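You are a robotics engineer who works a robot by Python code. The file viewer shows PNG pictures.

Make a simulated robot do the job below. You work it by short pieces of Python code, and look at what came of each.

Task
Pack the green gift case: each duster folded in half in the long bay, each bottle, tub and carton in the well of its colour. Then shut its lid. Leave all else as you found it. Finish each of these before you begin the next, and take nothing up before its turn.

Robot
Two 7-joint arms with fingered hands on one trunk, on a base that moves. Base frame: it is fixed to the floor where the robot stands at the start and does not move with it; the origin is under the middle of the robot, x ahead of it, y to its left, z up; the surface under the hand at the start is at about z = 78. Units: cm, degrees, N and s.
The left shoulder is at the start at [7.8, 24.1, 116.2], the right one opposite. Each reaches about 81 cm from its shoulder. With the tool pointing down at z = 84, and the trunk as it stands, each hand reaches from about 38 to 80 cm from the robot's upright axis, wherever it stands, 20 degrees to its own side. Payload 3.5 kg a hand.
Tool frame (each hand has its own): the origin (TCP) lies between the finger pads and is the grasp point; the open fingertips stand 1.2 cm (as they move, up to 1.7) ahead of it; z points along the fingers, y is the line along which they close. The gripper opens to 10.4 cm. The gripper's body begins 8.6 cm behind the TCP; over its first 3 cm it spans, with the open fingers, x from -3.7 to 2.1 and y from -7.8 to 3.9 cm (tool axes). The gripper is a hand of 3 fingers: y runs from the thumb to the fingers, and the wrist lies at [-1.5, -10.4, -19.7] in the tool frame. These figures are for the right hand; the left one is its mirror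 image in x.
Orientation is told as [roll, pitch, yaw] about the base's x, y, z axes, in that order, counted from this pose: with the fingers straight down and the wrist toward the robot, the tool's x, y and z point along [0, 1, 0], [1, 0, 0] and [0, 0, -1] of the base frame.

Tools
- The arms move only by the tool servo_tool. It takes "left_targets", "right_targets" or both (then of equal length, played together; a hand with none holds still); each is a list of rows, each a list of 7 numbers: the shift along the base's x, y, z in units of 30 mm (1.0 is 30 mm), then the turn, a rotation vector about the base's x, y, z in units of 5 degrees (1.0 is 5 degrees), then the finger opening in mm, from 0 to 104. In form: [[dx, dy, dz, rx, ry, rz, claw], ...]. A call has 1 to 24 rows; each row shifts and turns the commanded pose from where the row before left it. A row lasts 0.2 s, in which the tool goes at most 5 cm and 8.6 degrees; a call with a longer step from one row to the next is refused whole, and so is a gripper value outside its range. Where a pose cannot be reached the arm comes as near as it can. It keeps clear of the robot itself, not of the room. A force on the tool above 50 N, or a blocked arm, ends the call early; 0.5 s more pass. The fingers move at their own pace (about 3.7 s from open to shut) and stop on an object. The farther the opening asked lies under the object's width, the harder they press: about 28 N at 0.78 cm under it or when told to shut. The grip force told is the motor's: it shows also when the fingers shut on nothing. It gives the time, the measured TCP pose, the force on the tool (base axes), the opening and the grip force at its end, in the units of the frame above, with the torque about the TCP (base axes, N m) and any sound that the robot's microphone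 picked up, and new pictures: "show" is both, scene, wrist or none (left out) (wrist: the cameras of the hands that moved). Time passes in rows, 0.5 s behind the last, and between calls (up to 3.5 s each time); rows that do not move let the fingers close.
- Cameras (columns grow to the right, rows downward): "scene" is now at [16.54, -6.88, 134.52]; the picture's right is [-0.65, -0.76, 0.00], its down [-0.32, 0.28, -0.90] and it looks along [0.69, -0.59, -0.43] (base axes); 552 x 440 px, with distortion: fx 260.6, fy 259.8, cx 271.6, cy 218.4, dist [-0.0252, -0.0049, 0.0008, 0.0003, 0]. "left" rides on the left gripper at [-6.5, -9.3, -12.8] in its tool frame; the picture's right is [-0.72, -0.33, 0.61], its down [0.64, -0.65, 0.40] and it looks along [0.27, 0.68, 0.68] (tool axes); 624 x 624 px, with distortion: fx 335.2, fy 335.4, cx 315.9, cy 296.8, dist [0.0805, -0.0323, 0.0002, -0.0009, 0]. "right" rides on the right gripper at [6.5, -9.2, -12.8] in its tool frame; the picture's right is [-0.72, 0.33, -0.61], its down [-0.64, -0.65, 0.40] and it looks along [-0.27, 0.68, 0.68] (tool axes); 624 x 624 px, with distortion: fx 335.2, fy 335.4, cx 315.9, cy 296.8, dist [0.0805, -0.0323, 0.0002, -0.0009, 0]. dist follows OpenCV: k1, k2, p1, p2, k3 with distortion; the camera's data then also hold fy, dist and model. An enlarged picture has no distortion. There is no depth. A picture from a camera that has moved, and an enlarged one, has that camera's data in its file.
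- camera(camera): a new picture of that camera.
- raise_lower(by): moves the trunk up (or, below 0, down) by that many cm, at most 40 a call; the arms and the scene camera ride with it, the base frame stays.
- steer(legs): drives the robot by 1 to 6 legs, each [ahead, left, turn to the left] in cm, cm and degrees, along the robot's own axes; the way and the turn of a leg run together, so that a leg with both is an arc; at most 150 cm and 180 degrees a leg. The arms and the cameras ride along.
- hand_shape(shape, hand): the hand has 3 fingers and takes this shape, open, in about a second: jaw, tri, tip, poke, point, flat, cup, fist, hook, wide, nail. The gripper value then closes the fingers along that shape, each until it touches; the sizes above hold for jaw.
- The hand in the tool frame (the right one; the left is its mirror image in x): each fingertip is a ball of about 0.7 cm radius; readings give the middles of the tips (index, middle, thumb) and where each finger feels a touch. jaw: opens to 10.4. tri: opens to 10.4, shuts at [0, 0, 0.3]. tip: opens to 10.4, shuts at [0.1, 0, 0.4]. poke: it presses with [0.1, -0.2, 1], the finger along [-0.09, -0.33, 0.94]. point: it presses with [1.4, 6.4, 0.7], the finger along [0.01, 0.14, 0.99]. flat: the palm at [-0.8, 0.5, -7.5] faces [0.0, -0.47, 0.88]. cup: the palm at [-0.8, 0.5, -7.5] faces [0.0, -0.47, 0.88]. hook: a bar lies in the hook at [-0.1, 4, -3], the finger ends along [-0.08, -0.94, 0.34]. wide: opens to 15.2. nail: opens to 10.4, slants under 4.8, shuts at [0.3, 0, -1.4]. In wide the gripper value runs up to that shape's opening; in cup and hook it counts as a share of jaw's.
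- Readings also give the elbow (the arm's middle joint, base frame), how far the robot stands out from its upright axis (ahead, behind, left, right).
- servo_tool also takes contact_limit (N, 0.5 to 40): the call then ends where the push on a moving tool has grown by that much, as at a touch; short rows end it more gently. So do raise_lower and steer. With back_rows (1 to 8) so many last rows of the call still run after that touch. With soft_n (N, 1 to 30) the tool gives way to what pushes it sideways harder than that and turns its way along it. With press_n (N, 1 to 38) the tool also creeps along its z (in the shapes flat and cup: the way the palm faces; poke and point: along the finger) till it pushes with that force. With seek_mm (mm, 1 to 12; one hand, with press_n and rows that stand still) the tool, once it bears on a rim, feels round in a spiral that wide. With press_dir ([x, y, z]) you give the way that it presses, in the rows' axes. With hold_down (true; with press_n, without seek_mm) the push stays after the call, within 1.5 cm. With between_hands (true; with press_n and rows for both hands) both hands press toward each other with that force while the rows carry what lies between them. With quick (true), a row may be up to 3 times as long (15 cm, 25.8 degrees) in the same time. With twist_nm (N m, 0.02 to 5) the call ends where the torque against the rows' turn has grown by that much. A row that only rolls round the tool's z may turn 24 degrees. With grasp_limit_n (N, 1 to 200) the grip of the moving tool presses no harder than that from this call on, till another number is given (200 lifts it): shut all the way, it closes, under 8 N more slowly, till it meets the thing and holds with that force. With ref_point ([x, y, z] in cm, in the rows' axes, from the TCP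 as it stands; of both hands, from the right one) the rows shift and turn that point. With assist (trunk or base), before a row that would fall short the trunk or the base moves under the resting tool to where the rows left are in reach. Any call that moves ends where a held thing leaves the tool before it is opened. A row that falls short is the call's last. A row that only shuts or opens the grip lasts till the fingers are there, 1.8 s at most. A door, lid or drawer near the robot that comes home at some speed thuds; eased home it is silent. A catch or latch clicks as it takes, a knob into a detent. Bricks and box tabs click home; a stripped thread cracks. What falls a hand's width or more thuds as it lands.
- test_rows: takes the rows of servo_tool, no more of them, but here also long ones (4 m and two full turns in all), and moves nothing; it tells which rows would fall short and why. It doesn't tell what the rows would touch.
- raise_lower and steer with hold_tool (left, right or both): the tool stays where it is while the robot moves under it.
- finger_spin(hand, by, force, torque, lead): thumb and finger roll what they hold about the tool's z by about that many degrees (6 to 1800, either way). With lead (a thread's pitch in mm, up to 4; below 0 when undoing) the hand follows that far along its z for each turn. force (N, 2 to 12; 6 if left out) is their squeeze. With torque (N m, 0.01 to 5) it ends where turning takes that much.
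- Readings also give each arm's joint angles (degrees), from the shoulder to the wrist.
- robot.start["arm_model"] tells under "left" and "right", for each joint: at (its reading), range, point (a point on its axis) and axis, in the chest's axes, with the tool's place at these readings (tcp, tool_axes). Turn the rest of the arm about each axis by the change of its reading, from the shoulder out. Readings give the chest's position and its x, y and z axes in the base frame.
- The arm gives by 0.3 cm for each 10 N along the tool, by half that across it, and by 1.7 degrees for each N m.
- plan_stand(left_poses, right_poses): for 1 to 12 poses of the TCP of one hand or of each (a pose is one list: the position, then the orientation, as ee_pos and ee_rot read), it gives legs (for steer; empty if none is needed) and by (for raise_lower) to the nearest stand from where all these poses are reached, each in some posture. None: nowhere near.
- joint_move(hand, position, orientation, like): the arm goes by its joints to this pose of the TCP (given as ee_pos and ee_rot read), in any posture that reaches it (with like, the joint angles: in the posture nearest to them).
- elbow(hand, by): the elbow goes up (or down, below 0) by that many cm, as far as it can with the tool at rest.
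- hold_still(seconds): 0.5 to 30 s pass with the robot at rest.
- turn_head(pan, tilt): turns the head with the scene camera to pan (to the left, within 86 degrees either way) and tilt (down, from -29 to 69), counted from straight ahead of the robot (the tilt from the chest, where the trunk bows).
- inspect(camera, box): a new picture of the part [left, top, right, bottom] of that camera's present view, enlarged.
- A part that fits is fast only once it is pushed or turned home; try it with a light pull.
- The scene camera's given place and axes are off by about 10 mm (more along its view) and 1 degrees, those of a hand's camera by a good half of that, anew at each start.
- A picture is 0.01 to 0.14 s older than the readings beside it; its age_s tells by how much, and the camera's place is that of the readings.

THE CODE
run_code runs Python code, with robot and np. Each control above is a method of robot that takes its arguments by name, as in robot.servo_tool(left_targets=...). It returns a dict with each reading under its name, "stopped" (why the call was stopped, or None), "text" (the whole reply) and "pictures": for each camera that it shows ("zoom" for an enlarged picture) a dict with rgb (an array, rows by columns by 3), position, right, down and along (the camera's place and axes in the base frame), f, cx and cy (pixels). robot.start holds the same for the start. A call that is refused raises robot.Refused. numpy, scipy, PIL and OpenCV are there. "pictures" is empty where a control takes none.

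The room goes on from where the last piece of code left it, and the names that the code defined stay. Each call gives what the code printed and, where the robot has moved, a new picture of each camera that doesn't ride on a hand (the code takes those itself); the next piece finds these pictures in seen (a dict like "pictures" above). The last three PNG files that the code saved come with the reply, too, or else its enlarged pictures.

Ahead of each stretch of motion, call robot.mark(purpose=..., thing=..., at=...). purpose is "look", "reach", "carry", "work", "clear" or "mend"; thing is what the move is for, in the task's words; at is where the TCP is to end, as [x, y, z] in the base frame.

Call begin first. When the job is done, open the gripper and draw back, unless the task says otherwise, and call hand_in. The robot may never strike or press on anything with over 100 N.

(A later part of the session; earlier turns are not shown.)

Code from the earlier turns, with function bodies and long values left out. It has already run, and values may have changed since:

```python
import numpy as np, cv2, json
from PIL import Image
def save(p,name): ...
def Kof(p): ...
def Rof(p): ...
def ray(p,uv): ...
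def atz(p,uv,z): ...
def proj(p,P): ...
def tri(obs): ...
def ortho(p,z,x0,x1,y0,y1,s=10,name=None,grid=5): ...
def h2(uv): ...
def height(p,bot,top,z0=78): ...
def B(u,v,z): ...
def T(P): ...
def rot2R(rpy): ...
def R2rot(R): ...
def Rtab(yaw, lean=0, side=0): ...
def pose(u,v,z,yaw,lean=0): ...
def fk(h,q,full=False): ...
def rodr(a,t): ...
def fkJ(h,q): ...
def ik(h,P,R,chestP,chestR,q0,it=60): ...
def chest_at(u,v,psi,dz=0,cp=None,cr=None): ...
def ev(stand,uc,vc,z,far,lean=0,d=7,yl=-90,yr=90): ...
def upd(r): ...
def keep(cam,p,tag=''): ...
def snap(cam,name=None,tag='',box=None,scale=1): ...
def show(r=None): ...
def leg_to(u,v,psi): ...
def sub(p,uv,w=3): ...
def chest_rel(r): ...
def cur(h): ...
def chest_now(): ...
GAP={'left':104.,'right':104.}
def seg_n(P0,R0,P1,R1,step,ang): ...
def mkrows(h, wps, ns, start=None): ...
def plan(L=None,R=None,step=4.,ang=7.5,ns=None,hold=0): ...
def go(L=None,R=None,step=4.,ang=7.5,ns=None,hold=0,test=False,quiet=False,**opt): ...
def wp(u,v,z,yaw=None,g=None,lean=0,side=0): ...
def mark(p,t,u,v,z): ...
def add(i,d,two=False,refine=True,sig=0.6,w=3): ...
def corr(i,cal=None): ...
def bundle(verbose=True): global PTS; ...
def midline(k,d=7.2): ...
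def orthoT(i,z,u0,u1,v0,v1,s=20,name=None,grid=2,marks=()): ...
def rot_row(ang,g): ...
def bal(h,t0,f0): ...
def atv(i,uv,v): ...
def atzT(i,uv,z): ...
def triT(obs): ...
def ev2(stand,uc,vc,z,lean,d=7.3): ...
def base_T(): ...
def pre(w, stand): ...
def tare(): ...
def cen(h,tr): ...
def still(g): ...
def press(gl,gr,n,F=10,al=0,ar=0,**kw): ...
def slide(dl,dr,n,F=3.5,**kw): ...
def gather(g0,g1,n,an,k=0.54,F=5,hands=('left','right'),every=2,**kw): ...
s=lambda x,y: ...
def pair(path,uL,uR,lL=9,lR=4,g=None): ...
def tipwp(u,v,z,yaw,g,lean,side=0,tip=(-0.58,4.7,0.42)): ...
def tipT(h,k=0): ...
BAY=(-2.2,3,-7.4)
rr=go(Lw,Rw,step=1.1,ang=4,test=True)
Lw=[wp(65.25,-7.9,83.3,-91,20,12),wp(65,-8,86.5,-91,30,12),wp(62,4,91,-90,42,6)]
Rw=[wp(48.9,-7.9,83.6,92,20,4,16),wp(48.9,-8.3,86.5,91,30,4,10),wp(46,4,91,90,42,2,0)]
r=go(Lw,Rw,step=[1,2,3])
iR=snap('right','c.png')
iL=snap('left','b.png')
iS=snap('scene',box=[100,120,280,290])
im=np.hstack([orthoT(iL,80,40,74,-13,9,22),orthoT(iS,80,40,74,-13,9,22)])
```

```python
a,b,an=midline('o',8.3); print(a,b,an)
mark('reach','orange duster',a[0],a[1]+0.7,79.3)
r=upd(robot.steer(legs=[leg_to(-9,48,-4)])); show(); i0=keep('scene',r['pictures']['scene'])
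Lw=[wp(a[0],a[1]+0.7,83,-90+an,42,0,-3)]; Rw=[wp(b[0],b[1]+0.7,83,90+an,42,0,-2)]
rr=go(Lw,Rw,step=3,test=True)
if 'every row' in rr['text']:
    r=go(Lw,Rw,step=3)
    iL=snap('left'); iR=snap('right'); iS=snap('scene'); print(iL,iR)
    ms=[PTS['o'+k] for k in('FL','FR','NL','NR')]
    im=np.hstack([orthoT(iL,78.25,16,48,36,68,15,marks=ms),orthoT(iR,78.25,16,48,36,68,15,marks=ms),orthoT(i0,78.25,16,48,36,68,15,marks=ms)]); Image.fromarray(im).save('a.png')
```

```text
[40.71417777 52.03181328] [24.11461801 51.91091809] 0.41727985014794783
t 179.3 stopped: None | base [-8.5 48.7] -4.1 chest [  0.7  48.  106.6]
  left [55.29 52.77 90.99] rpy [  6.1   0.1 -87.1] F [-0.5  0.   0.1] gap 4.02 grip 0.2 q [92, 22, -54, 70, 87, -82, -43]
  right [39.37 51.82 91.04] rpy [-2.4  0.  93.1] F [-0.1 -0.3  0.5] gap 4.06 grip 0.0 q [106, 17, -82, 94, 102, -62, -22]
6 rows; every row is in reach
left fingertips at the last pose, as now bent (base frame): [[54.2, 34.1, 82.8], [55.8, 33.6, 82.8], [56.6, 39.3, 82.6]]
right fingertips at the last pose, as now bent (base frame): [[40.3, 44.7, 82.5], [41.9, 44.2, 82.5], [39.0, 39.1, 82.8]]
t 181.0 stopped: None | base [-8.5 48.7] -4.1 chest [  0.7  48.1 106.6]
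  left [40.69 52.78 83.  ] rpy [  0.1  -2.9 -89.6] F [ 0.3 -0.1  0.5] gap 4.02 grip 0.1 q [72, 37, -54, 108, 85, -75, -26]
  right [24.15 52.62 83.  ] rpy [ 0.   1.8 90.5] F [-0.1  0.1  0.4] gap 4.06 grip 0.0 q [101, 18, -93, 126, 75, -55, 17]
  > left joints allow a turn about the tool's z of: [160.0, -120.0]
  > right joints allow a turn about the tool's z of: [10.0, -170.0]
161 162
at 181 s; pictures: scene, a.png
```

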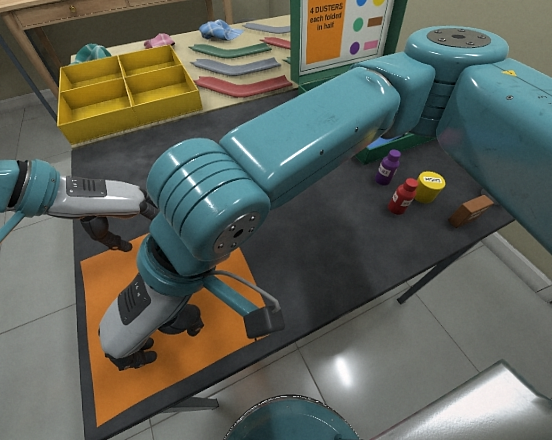

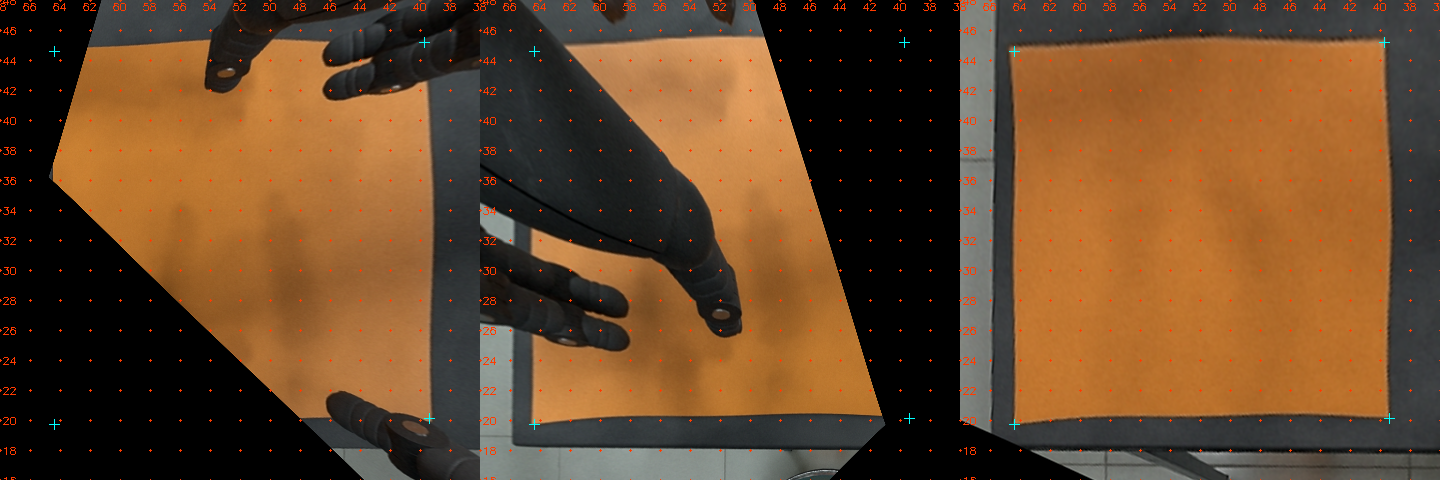

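```python
r=go([wp(41.1,52.65,79.5,-90+an,42,0,-3)],[wp(24.6,52.65,79.42,90+an,42,0,-2)],step=1.3,quiet=True); tr=tare()
cl,cr_=press(42,42,3,F=4); print(tipT('left',2),tipT('left',0),tipT('right',0),tipT('right',2))
mark('work','orange duster',41.1,49,79.3)
r=slide((0,-5.5),(0,-5.5),9,F=4); print(tipT('left',2),tipT('left',0),tipT('right',0),tipT('right',2))
print(snap('right','c.png'),snap('left','b.png'))
iS=snap('scene',box=[60,215,290,440]); orthoT(iS,78.25,16,48,36,68,22,'a.png');
```

```text
t 183.0 None z 79.36 79.31 gap 4.1 4.06 grip 0.1 0.0
left F [ 0.7 -0.3  4.8] centre v 5.79 [[-0.58, 2.79, 0.4], [1.08, 2.85, 0.4], [0.06, -3.0, 0.26]]
right F [ 0.  -0.3  2.7] centre v 2.6 [[0.57, 2.82, 0.43], [-1.14, 2.84, 0.36], [0.05, -2.93, 0.31]]
[41.1  55.63 78.93] [40.5  49.83 79.12] [23.97 55.5  78.8 ] [24.54 49.76 79.09]
t 185.3 stopped: None | base [-8.5 48.7] -4.1 chest [  0.7  48.1 106.6]
  left [41.07 47.3  79.37] rpy [ -0.1  -2.8 -89.5] F [-0.3  2.8  6. ] gap 4.13 grip 0.0 q [71, 28, -59, 102, 78, -71, -25]
  right [24.49 47.35 79.39] rpy [-0.2  1.4 90.7] F [0.2 3.  4.4] gap 4.17 grip 0.1 q [98, 30, -98, 131, 72, -50, 10]
  > left_touch: [-, -, [-0.5, -3.46, 1.23]]
  > left joints allow a turn about the tool's z of: [150.0, -100.0]
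  > right joints allow a turn about the tool's z of: [20.0, -200.0]
[41.01 50.3  79.01] [40.51 44.49 79.11] [23.88 50.05 78.89] [24.47 44.42 79.15]
164 165
at 185 s; pictures: scene, c.png, b.png, a.png
```

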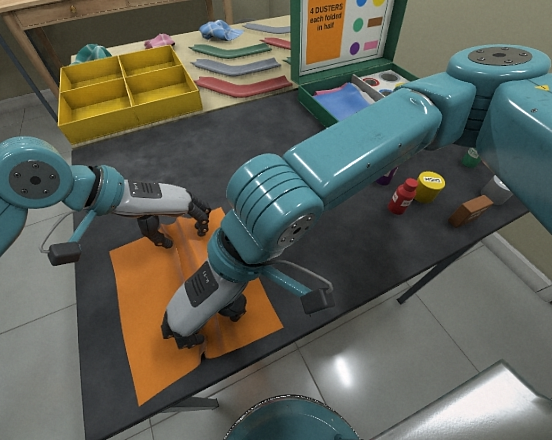

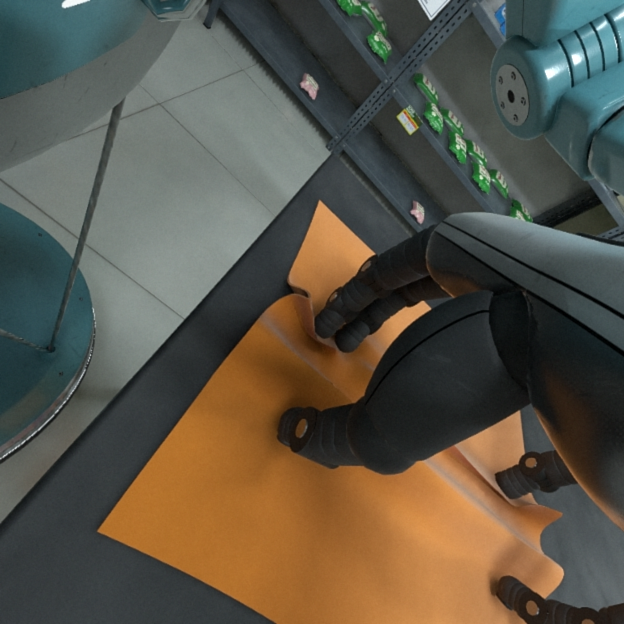

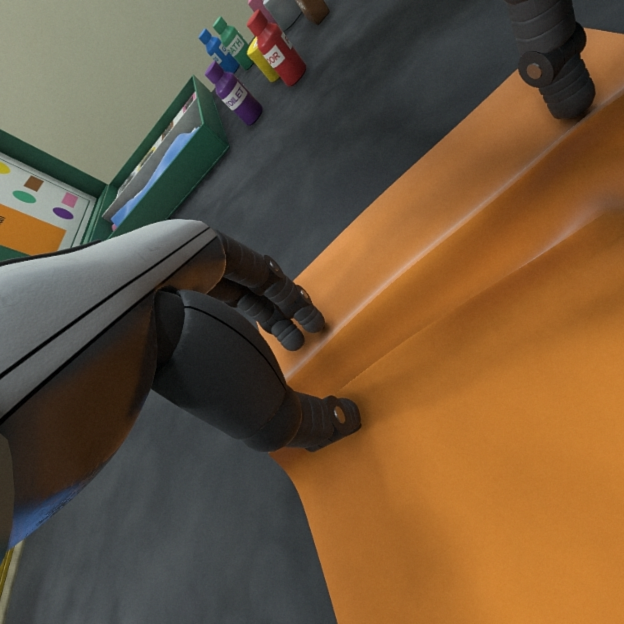

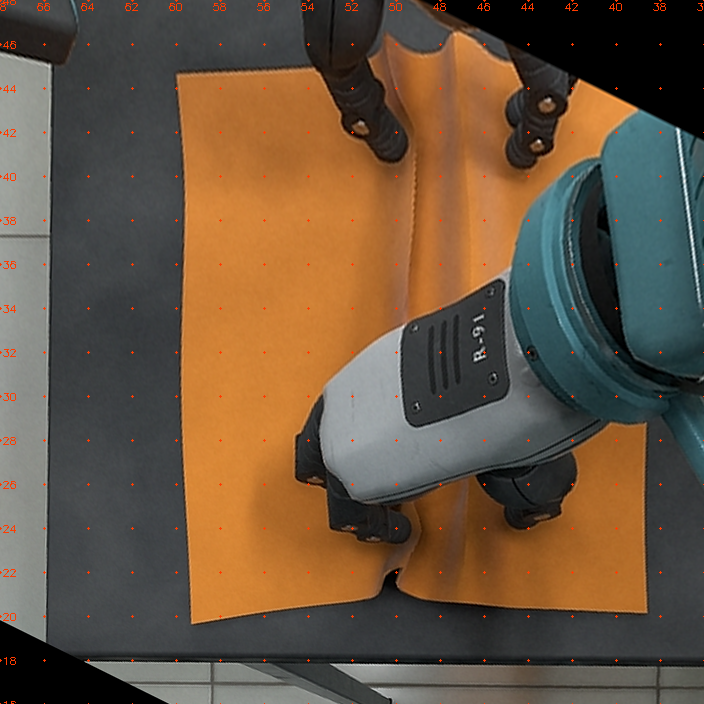

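```python
Lw=[wp(41.07,47.5,80.35,-90+an,42,0,-3),wp(41.07,48.7,80.4,-90+an,18,0,-0.5),wp(41.07,48.7,80.4,None,18),wp(41.07,48.7,79.4,-90+an,18,0,-0.5)]
Rw=[wp(24.5,47.55,80.35,90+an,42,0,-2),wp(24.5,48.6,80.4,90+an,18,0,0.5),wp(24.5,48.6,80.4,None,18),wp(24.5,48.6,79.36,90+an,18,0,0.5)]
r=go(Lw,Rw,ns=[2,4,1,3]); print(tipT('left',2),tipT('left',0),tipT('right',0),tipT('right',2))
print(snap('right','c.png',box=[200,200,460,460],scale=1.1),snap('left','b.png'),snap('right','a.png',box=[420,440,604,624],scale=1.1))
```

```text
t 187.7 stopped: None | base [-8.5 48.7] -4.1 chest [  0.7  48.1 106.6]
  left [41.08 48.54 79.28] rpy [  0.1  -0.8 -89.6] F [-0.  -0.5  2.4] gap 1.72 grip 0.0 q [71, 29, -59, 102, 78, -72, -24]
  right [24.61 48.45 79.27] rpy [ 0.2  0.5 90.2] F [-0.2  0.2  3.2] gap 1.87 grip 0.0 q [97, 28, -98, 130, 71, -50, 11]
  > left joints allow a turn about the tool's z of: [150.0, -100.0]
  > right joints allow a turn about the tool's z of: [20.0, -200.0]
[41.13 50.22 78.94] [40.5  46.88 78.9 ] [23.97 50.02 78.87] [24.57 46.86 78.96]
167 168 169
at 188 s; pictures: scene, c.png, b.png, a.png
```

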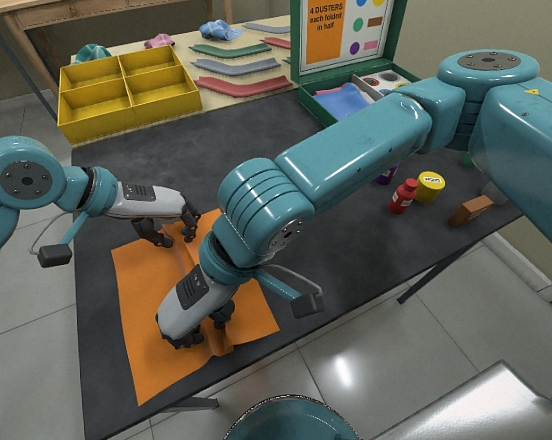

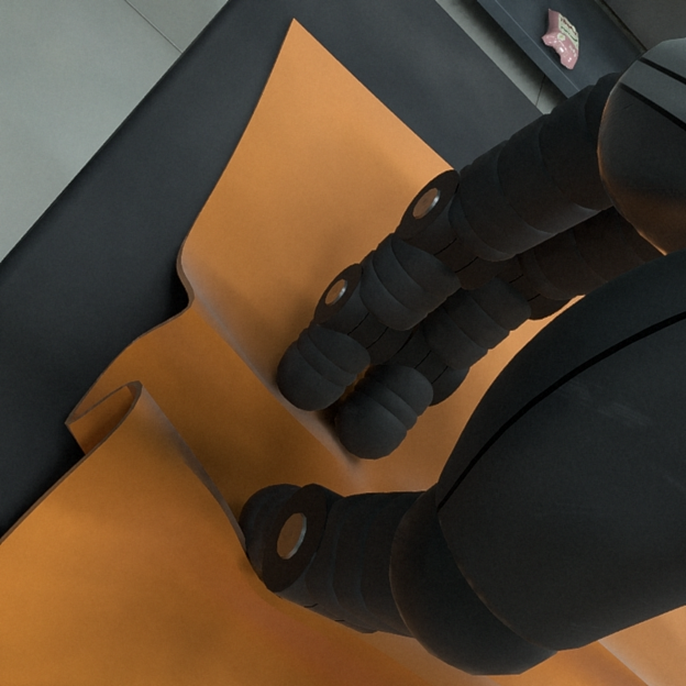

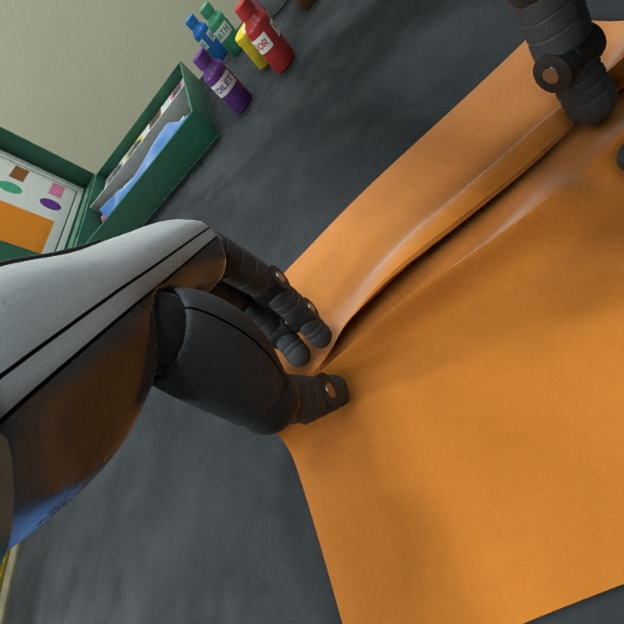

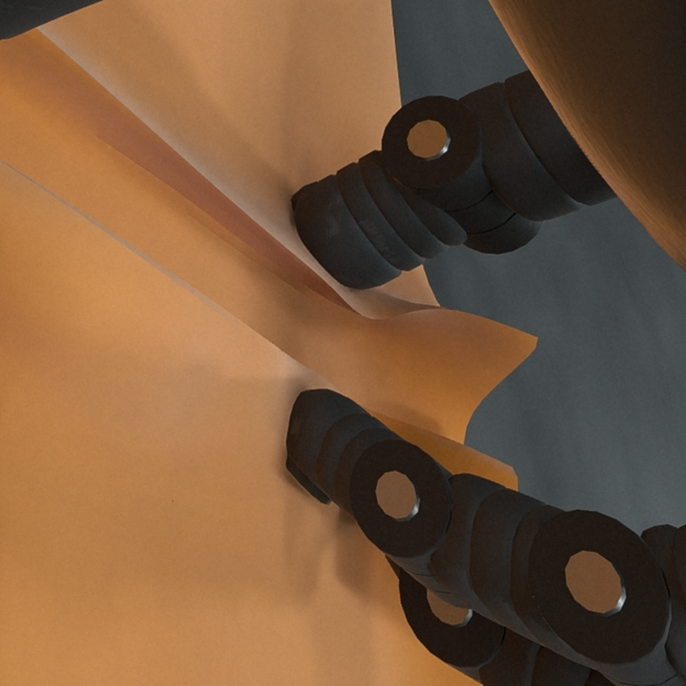

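```python
iS=snap('scene',box=[60,195,300,440]); 
im=np.hstack([orthoT(iS,78.25,16,48,36,66,20),orthoT(168,78.25,16,48,36,66,20)]); Image.fromarray(im).save('a.png')
```

```text
at 188 s; pictures: a.png
```

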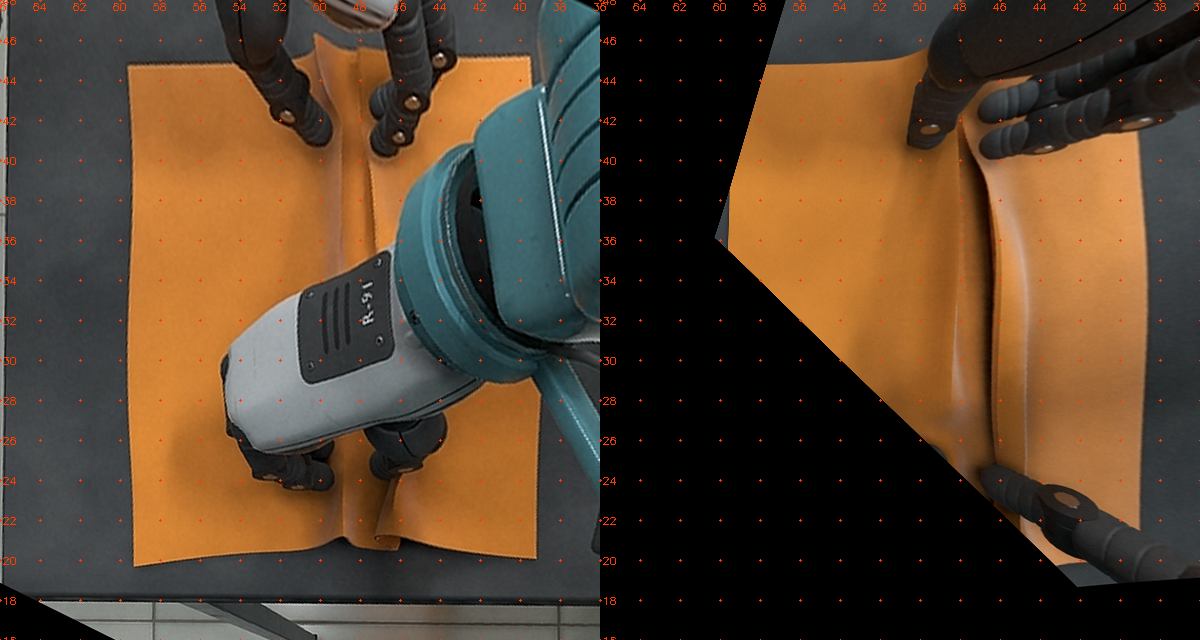

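```python
mark('mend','orange duster',41.1,53.5,79.7)
Lw=[wp(41.08,48.55,81.3,-90+an,18,0,-3),wp(41.1,48.3,81.5,-90+an,50,0,-9),wp(41.1,48.3,80.0,-90+an,50,0,-9)]
Rw=[wp(24.6,48.45,81.3,90+an,18,0,-2),wp(24.6,48.3,81.5,90+an,50,0,-9),wp(24.6,48.3,79.95,90+an,50,0,-9)]
r=go(Lw,Rw,ns=[2,5,2],quiet=True); tr=tare()
cl,cr_=press(50,50,3,F=4); print(tipT('left',2),tipT('left',0),tipT('right',0),tipT('right',2))
r=slide((0,5.3),(0,5.3),8,F=4); print(tipT('left',2),tipT('left',0),tipT('right',0),tipT('right',2))
iL=snap('left','b.png'); iR=snap('right','c.png'); iS=snap('scene',box=[50,195,300,440]); 
im=np.hstack([orthoT(iS,78.25,16,48,36,68,18),orthoT(iL,78.25,16,48,36,68,18)]); Image.fromarray(im).save('a.png')
```

```text
t 191.3 None z 79.73 79.71 gap 4.88 4.84 grip 0.0 0.1
left F [-0.3  0.1  4.2] centre v 4.8 [[-0.55, 3.19, 0.45], [1.08, 3.18, 0.35], [0.08, -3.34, 0.33]]
right F [1.  0.2 3.3] centre v 1.64 [[0.65, 3.12, 0.42], [-1.09, 3.21, 0.47], [0.08, -3.26, 0.24]]
[41.18 51.57 78.89] [40.6  45.1  79.78] [23.9  51.28 78.83] [24.48 44.99 79.96]
t 193.4 stopped: None | base [-8.5 48.7] -4.1 chest [  0.7  48.  106.6]
  left [41.11 53.49 79.74] rpy [ -0.2  -9.  -89.6] F [ 0.4 -3.3  4. ] gap 5.07 grip 0.0 q [64, 40, -51, 106, 88, -68, -35]
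  right [24.55 53.49 79.78] rpy [ 0.1  8.8 90.2] F [-0.3 -2.2  3.7] gap 5.07 grip 0.2 q [100, 11, -96, 120, 74, -59, 17]
  > left_touch: [-, -, [-0.3, -3.81, 1.17]]
  > left joints allow a turn about the tool's z of: [160.0, -110.0]
  > right joints allow a turn about the tool's z of: [10.0, -130.0]
[41.1  56.81 78.92] [40.58 50.26 79.8 ] [23.95 56.64 78.9 ] [24.48 50.23 80.04]
at 193 s; pictures: scene, b.png, c.png, a.png
```

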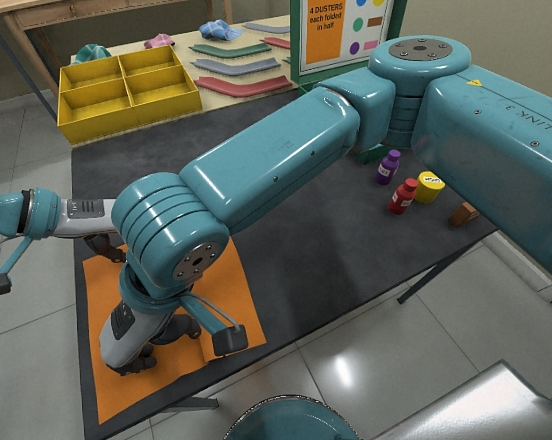

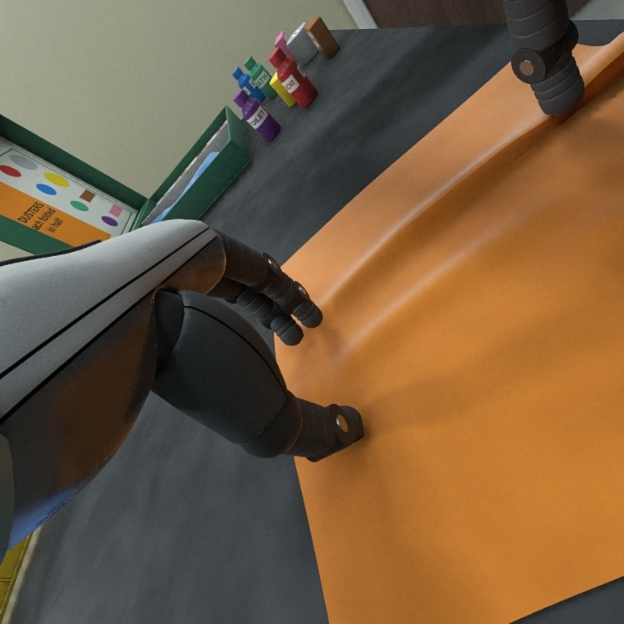

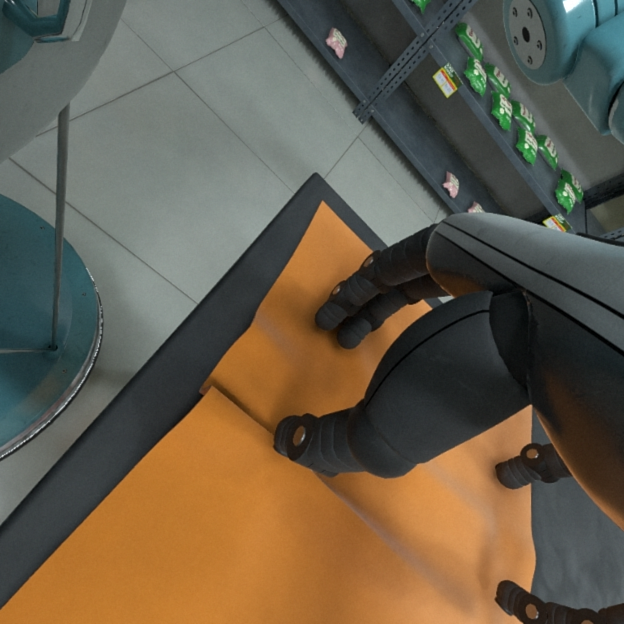

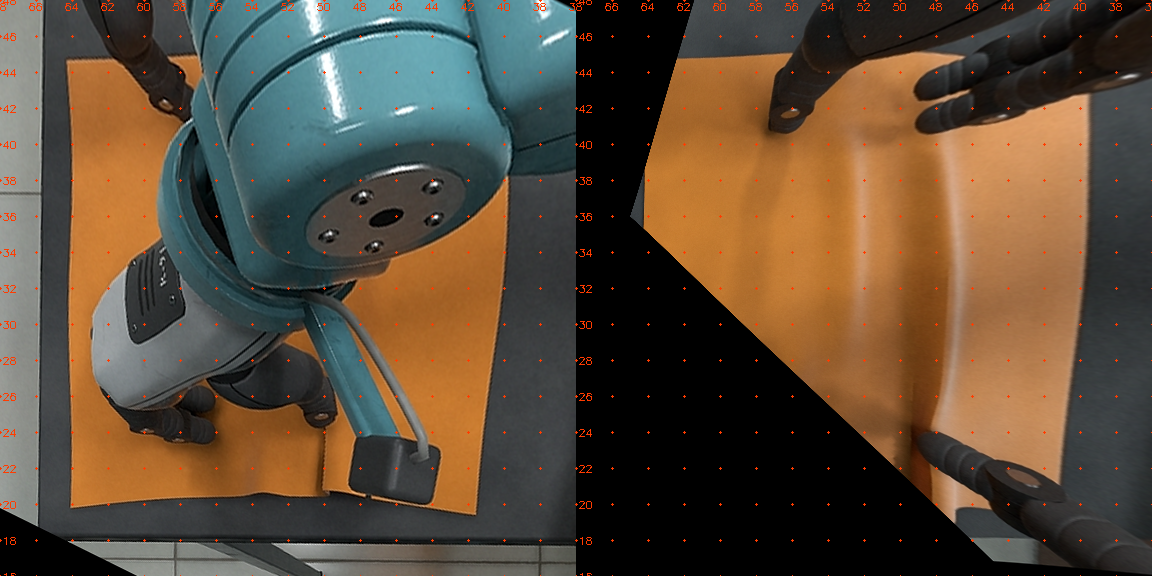

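```python
mark('mend','orange duster',24.0,49,79.3)
Rw=[wp(24.5,53.2,81.2,90+an,50,0,-7),wp(24.0,50.3,81.2,90+an,70,0,0),wp(24.0,50.3,79.4,90+an,70,0,0)]
r=go(R=Rw,ns=[2,4,2],quiet=True); tr=tare()
cl,cr_=press(None,70,3,F=7); print(tipT('right',0),tipT('right',2))
n=6; rows=[list(map(float,B(0,-1.5/n,0)/3))+[0,0,0,70+30.*(k+1)/n] for k in range(n)]+[still(100)]
r=upd(robot.servo_tool(right_targets=rows,press_n=7,press_dir=[0,0,-1])); GAP['right']=100.; show(); print(tipT('right',0),tipT('right',2))
iL=snap('left','b.png'); iR=snap('right','c.png'); iS=snap('scene',box=[50,195,300,440]); 
im=np.hstack([orthoT(iS,78.25,16,48,36,68,18),orthoT(iL,78.25,16,48,36,68,18)]); Image.fromarray(im).save('a.png')
```

```text
t 196.5 None z 79.76 79.23 gap 4.99 7.18 grip 0.1 0.0
left F [-0.4  0.8  1.9] centre v 2.53 [[-0.55, 3.19, 0.45], [1.08, 3.18, 0.35], [0.06, -3.3, 0.38]]
right F [ 1.  -0.3  6.5] centre v 0.09 [[0.59, 4.19, 0.43], [-1.09, 4.13, 0.33], [-0.06, -4.31, 0.29]]
[23.38 54.62 78.82] [24.11 46.13 78.92]
t 198.4 stopped: None | base [-8.5 48.7] -4.1 chest [  0.7  48.  106.6]
  left [41.13 53.59 79.73] rpy [ -0.1  -8.8 -89.6] F [ 1.  -1.8  4.3] gap 4.99 grip 0.0 q [64, 40, -51, 106, 88, -68, -35]
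  right [24.   48.87 79.08] rpy [-0.1 -0.7 90.6] F [-0.4  0.5  4.7] gap 9.71 grip 0.1 q [95, 28, -96, 131, 68, -50, 12]
  > left_touch: [-, -, [-0.4, -3.77, 1.25]]
  > right joints allow a turn about the tool's z of: [10.0, -200.0]
[23.36 54.26 78.7 ] [24.11 42.91 78.94]
at 198 s; pictures: scene, b.png, c.png, a.png
```

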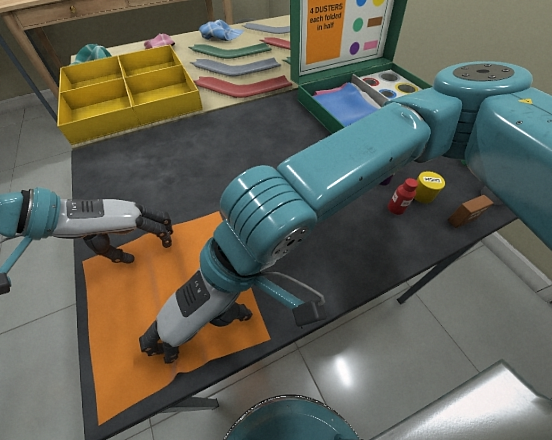

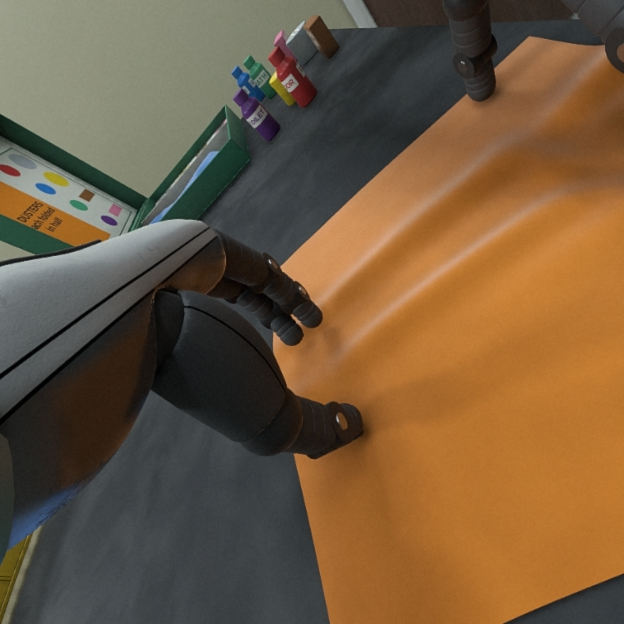

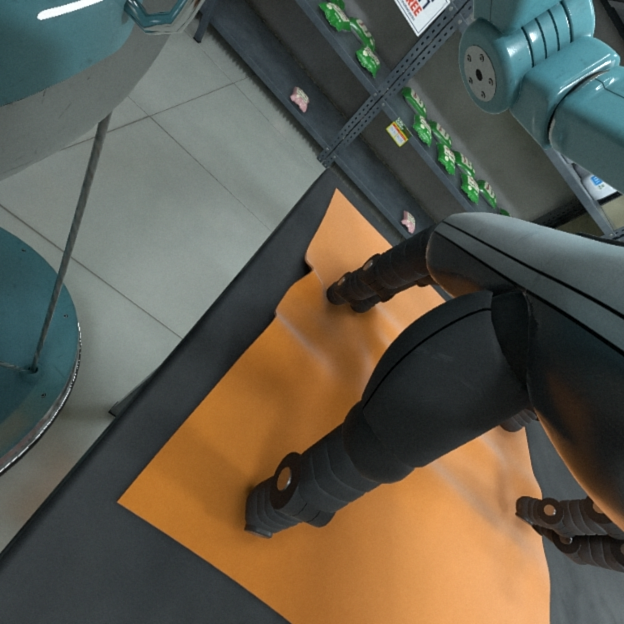

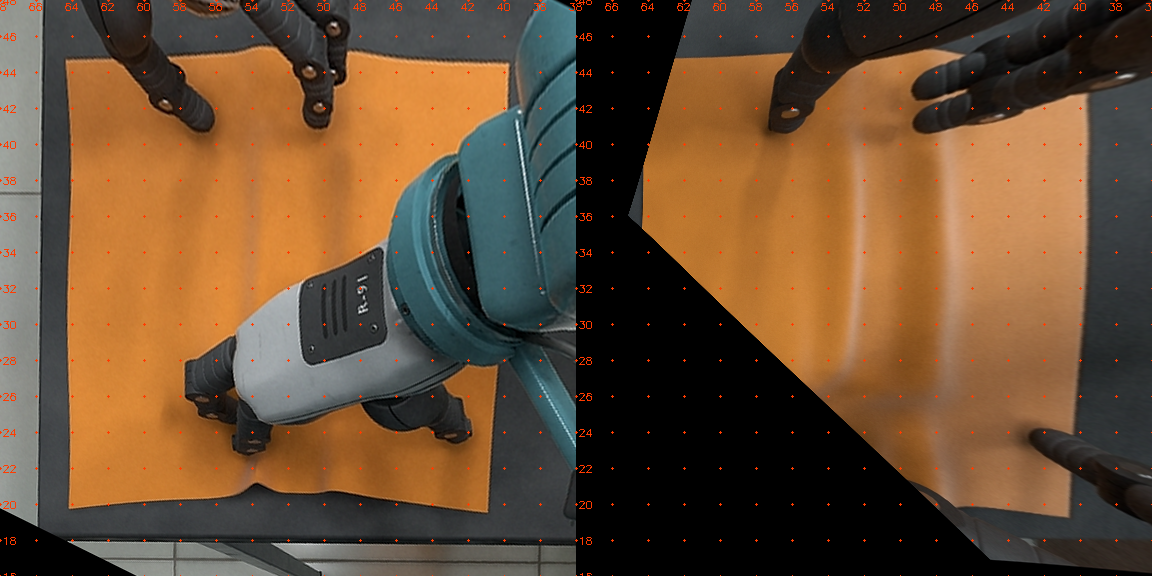

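```python
mark('reach','orange duster',41.1,51.9,79.3)
Lw=[wp(41.1,53.3,81.2,-90+an,50,0,-7),wp(41.0,51.9,81.4,-90+an,34,0,-0.5),wp(41.0,51.9,81.2,None,34),wp(41.0,51.9,79.36,-90+an,34,0,-0.5)]
Rw=[wp(24.0,49,81.2,90+an,100,0,0),wp(24.6,52.35,81.4,90+an,33,0,-0.2),wp(24.6,52.35,81.2,None,33),wp(24.6,52.35,79.36,90+an,33,0,-0.2)]
r=go(Lw,Rw,ns=[2,10,3,3],quiet=True); tr=tare(); show()
cl,cr_=press(34,33,3,F=5); print(tipT('left',2),tipT('left',0),tipT('right',0),tipT('right',2))
iL=snap('left','b.png'); iR=snap('right','c.png'); iS=snap('scene',box=[50,195,300,440]); 
im=np.hstack([orthoT(iS,78.25,16,48,36,68,18),orthoT(iL,78.25,16,48,36,68,18)]); Image.fromarray(im).save('a.png')
```

```text
t 202.5 stopped: None | base [-8.5 48.7] -4.1 chest [  0.7  48.1 106.6]
  left [40.97 51.94 79.25] rpy [  0.1  -0.8 -89.5] F [-0.7 -0.2  4.5] gap 3.35 grip 0.1 q [69, 34, -56, 105, 81, -73, -28]
  right [24.69 52.35 79.27] rpy [-0.1  0.6 90.6] F [-0.3 -0.6  5. ] gap 3.2 grip 0.0 q [95, 20, -95, 125, 69, -53, 14]
  > left_touch: [-, -, [-0.39, -2.82, 1.21]]
  > left joints allow a turn about the tool's z of: [160.0, -70.0]
  > right joints allow a turn about the tool's z of: [10.0, -190.0]
t 203.6 None z 79.25 79.24 gap 3.39 2.92 grip 0.1 0.0
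left F [ 0.4 -0.4  0. ] centre v inf [[-0.58, 2.39, 0.4], [1.05, 2.4, 0.39], [-0.03, -2.53, 0.27]]
right F [ 0.1  2.8 -0.9] centre v -12.72 [[0.58, 2.1, 0.42], [-1.08, 2.07, 0.32], [-0.01, -1.82, 0.23]]
[40.92 54.47 78.94] [40.41 49.55 78.88] [24.07 54.58 78.81] [24.7  50.67 79.02]
at 204 s; pictures: scene, b.png, c.png, a.png
```

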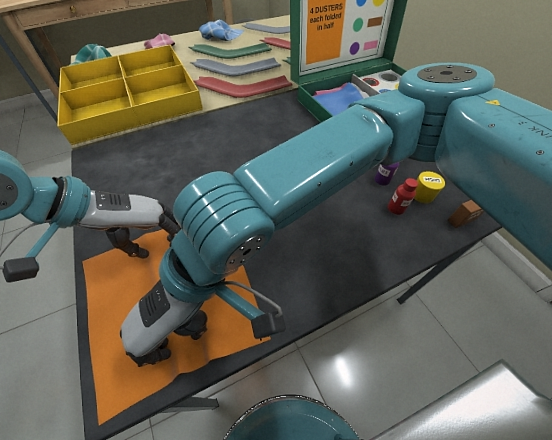

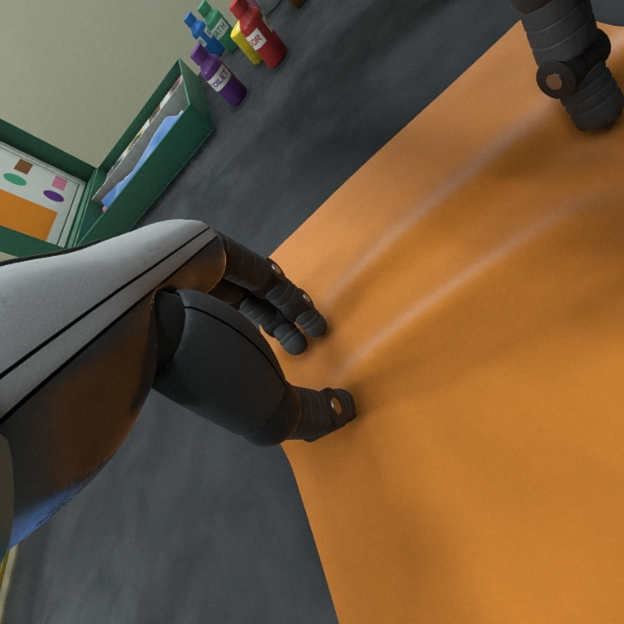

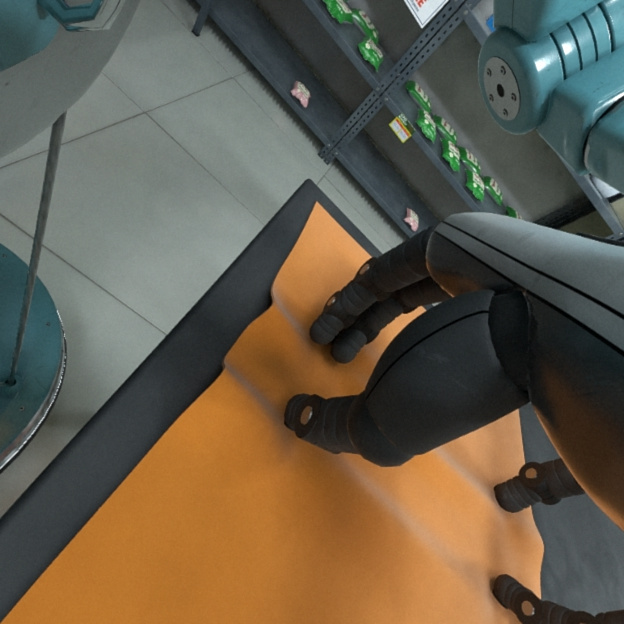

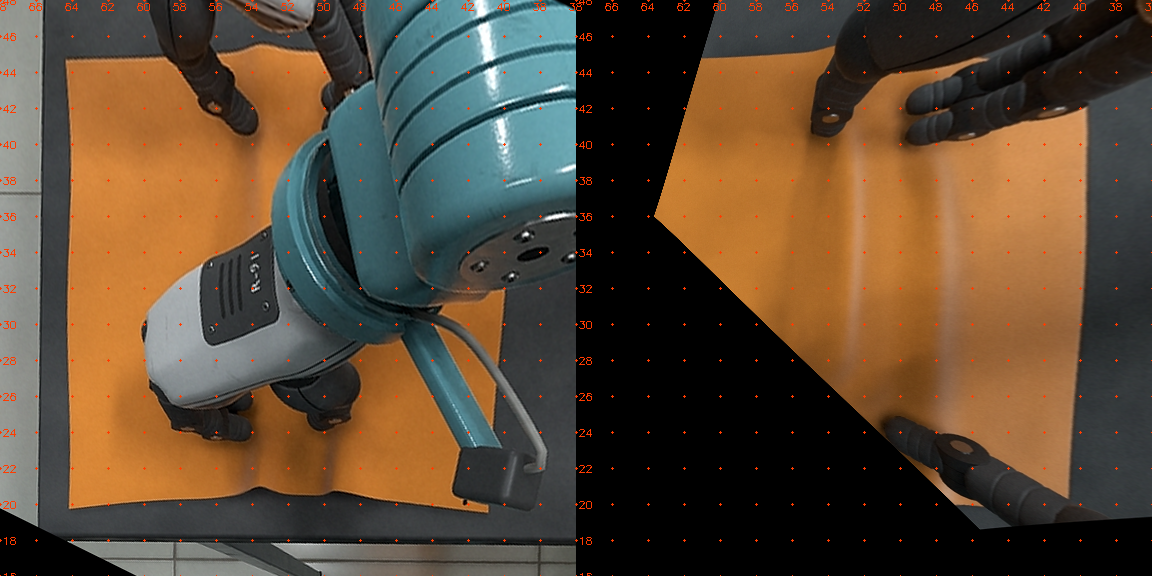

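```python
Lw=[wp(41.0,51.9,80.1,None,34),wp(41.0,51.65,80.15,-90+an,24,0,-1),wp(41.0,51.65,80.15,None,24),wp(41.0,51.65,79.4,-90+an,24,0,-1)]
Rw=[wp(24.6,52.35,80.2,None,33),wp(24.6,51.75,80.25,90+an,24,0,-0.5),wp(24.6,51.75,80.25,None,24),wp(24.6,51.75,79.38,90+an,24,0,-0.5)]
r=go(Lw,Rw,ns=[1,2,1,2],quiet=True,grasp_limit_n=7); tr=tare()
cl,cr_=press(24,24,3,F=4); print(tipT('left',2),tipT('left',0),tipT('right',0),tipT('right',2))
mark('work','orange duster',41,50.9,79.3)
r=gather(24,11,3,an,k=0.55,F=4,every=1); print(tipT('left',2),tipT('left',0),tipT('right',0),tipT('right',2))
iL=snap('left','b.png'); iR=snap('right','c.png'); iS=snap('scene',box=[50,195,300,440]); 
im=np.hstack([orthoT(iS,78.25,16,48,36,68,18),orthoT(iL,78.25,16,48,36,68,18)]); Image.fromarray(im).save('a.png')
```

```text
t 206.7 None z 79.21 79.28 gap 2.57 2.3 grip 0.0 0.0
left F [-0.5 -0.1  3.5] centre v 0.76 [[-0.62, 1.8, 0.4], [1.06, 1.88, 0.31], [-0.04, -1.84, 0.32]]
right F [ 0.2 -0.7  0.9] centre v 1.86 [[0.63, 1.8, 0.47], [-1.18, 1.93, 0.36], [-0.04, -1.96, 0.34]]
[40.96 53.43 78.86] [40.4  49.78 78.84] [23.95 53.4  78.79] [24.63 49.64 78.97]
t 208.0 stopped: stopped in row 4 (right hand): the held thing left the tool; the commanded pose is now the measured one | base [-8.5 48.7] -4.1 chest [  0.7  48.1 106.6]
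  left [40.99 51.29 79.15] rpy [  0.   -0.8 -89.6] F [-0.3  0.6  0.3] gap 1.48 grip 6.8 q [69, 33, -56, 105, 80, -73, -27]
  right [24.57 51.25 79.22] rpy [ 0.1  0.8 90.1] F [-0.1  0.9  1.3] gap 1.6 grip 7.1 q [95, 22, -95, 126, 69, -53, 14]
  > left joints allow a turn about the tool's z of: [160.0, -100.0]
  > right joints allow a turn about the tool's z of: [10.0, -190.0]
  > stopped in row 4 (right hand): the held thing left the tool; the commanded pose is now the measured one
left F [-0.5  1.   0.5] centre v -9.65 [[-0.55, 0.99, 0.29], [1.11, 1.38, 0.31], [-0.15, -0.78, 0.13]]
right F [ 0.5  0.9 -1.9] centre v -0.44 [[0.55, 1.14, 0.31], [-1.08, 1.54, 0.33], [0.14, -1.18, 0.27]]
[40.84 52.07 79.01] [40.45 50.29 78.87] [24.02 52.39 78.9 ] [24.43 50.07 78.97]
at 209 s; pictures: scene, b.png, c.png, a.png
```

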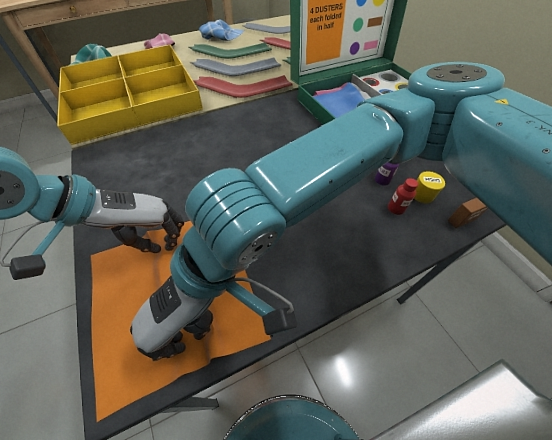

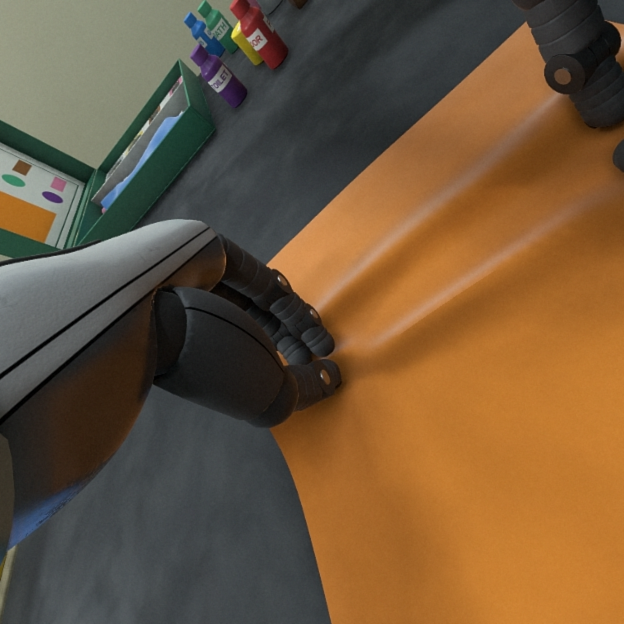

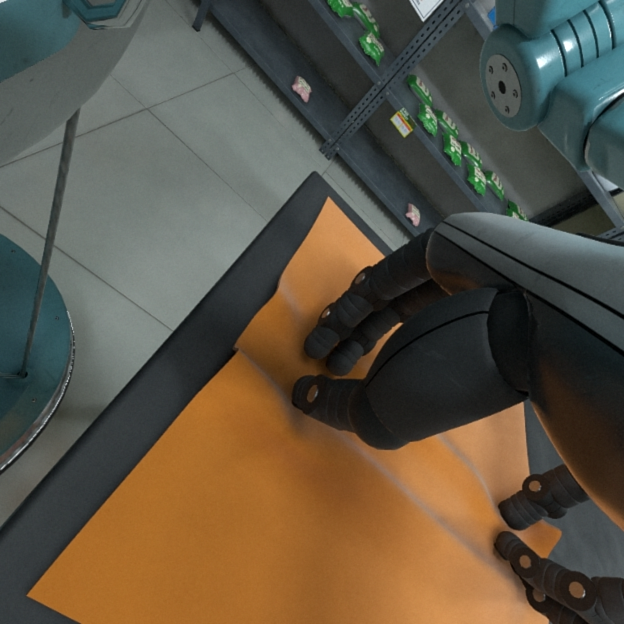

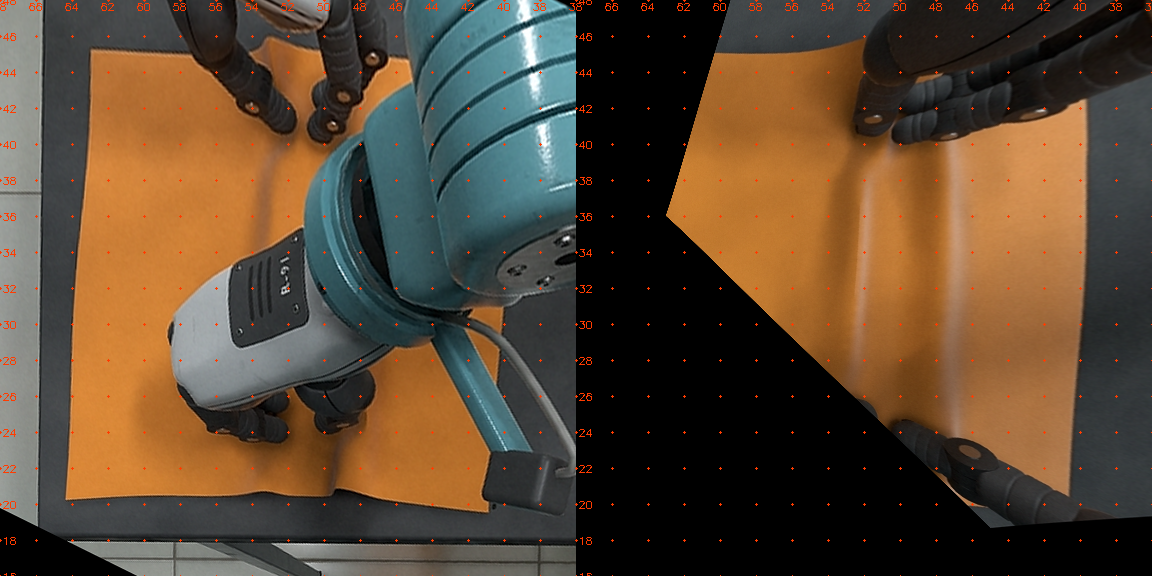

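```python
mark('mend','orange duster',41,43.2,79.7)
Lw=[wp(41.0,51.2,81.0,None,15),wp(41.0,47.3,81.4,-90+an,40,0,10),wp(41.0,47.2,79.85,-90+an,40,0,10)]
Rw=[wp(24.6,51.2,81.0,None,15),wp(24.6,47.8,81.4,90+an,40,0,10),wp(24.6,47.7,79.85,90+an,40,0,10)]
r=go(Lw,Rw,ns=[2,4,2],quiet=True,grasp_limit_n=12); tr=tare()
cl,cr_=press(40,40,3,F=4); print(tipT('left',2),tipT('left',0),tipT('right',0),tipT('right',2))
r=slide((0,-4.0),(0,-4.7),7,F=4); print(tipT('left',2),tipT('left',0),tipT('right',0),tipT('right',2))
iL=snap('left','b.png'); iR=snap('right','c.png'); iS=snap('scene',box=[60,195,310,440]); 
im=np.hstack([orthoT(iS,78.25,16,48,33,65,18),orthoT(iL,78.25,16,48,33,65,18)]); Image.fromarray(im).save('a.png')
```

```text
t 211.7 None z 79.69 79.73 gap 3.98 3.94 grip 0.1 0.0
left F [ 0.7 -0.1  2.8] centre v -4.07 [[-0.58, 2.62, 0.42], [1.09, 2.68, 0.44], [-0.02, -2.84, 0.32]]
right F [ 0.4 -0.6  3.8] centre v -3.48 [[0.57, 2.72, 0.41], [-1.15, 2.7, 0.42], [0.0, -2.86, 0.26]]
[40.97 50.01 79.86] [40.46 44.65 78.83] [24.   50.42 79.8 ] [24.61 44.9  78.98]
t 213.6 stopped: None | base [-8.5 48.7] -4.1 chest [  0.7  48.1 106.6]
  left [40.99 43.38 79.66] rpy [  0.4   9.9 -89.5] F [-1.   5.   5.8] gap 4.06 grip 0.1 q [79, 15, -65, 93, 71, -81, -16]
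  right [24.52 43.17 79.73] rpy [ -0.2 -10.2  90.5] F [-0.5  3.6  4.2] gap 4.1 grip 0.0 q [90, 48, -95, 136, 78, -39, -9]
  > left joints allow a turn about the tool's z of: [90.0, -110.0]
  > right joints allow a turn about the tool's z of: [20.0, -210.0]
[40.95 46.23 79.83] [40.44 40.87 78.79] [23.93 45.91 79.81] [24.5  40.38 79.01]
at 214 s; pictures: scene, b.png, c.png, a.png
```

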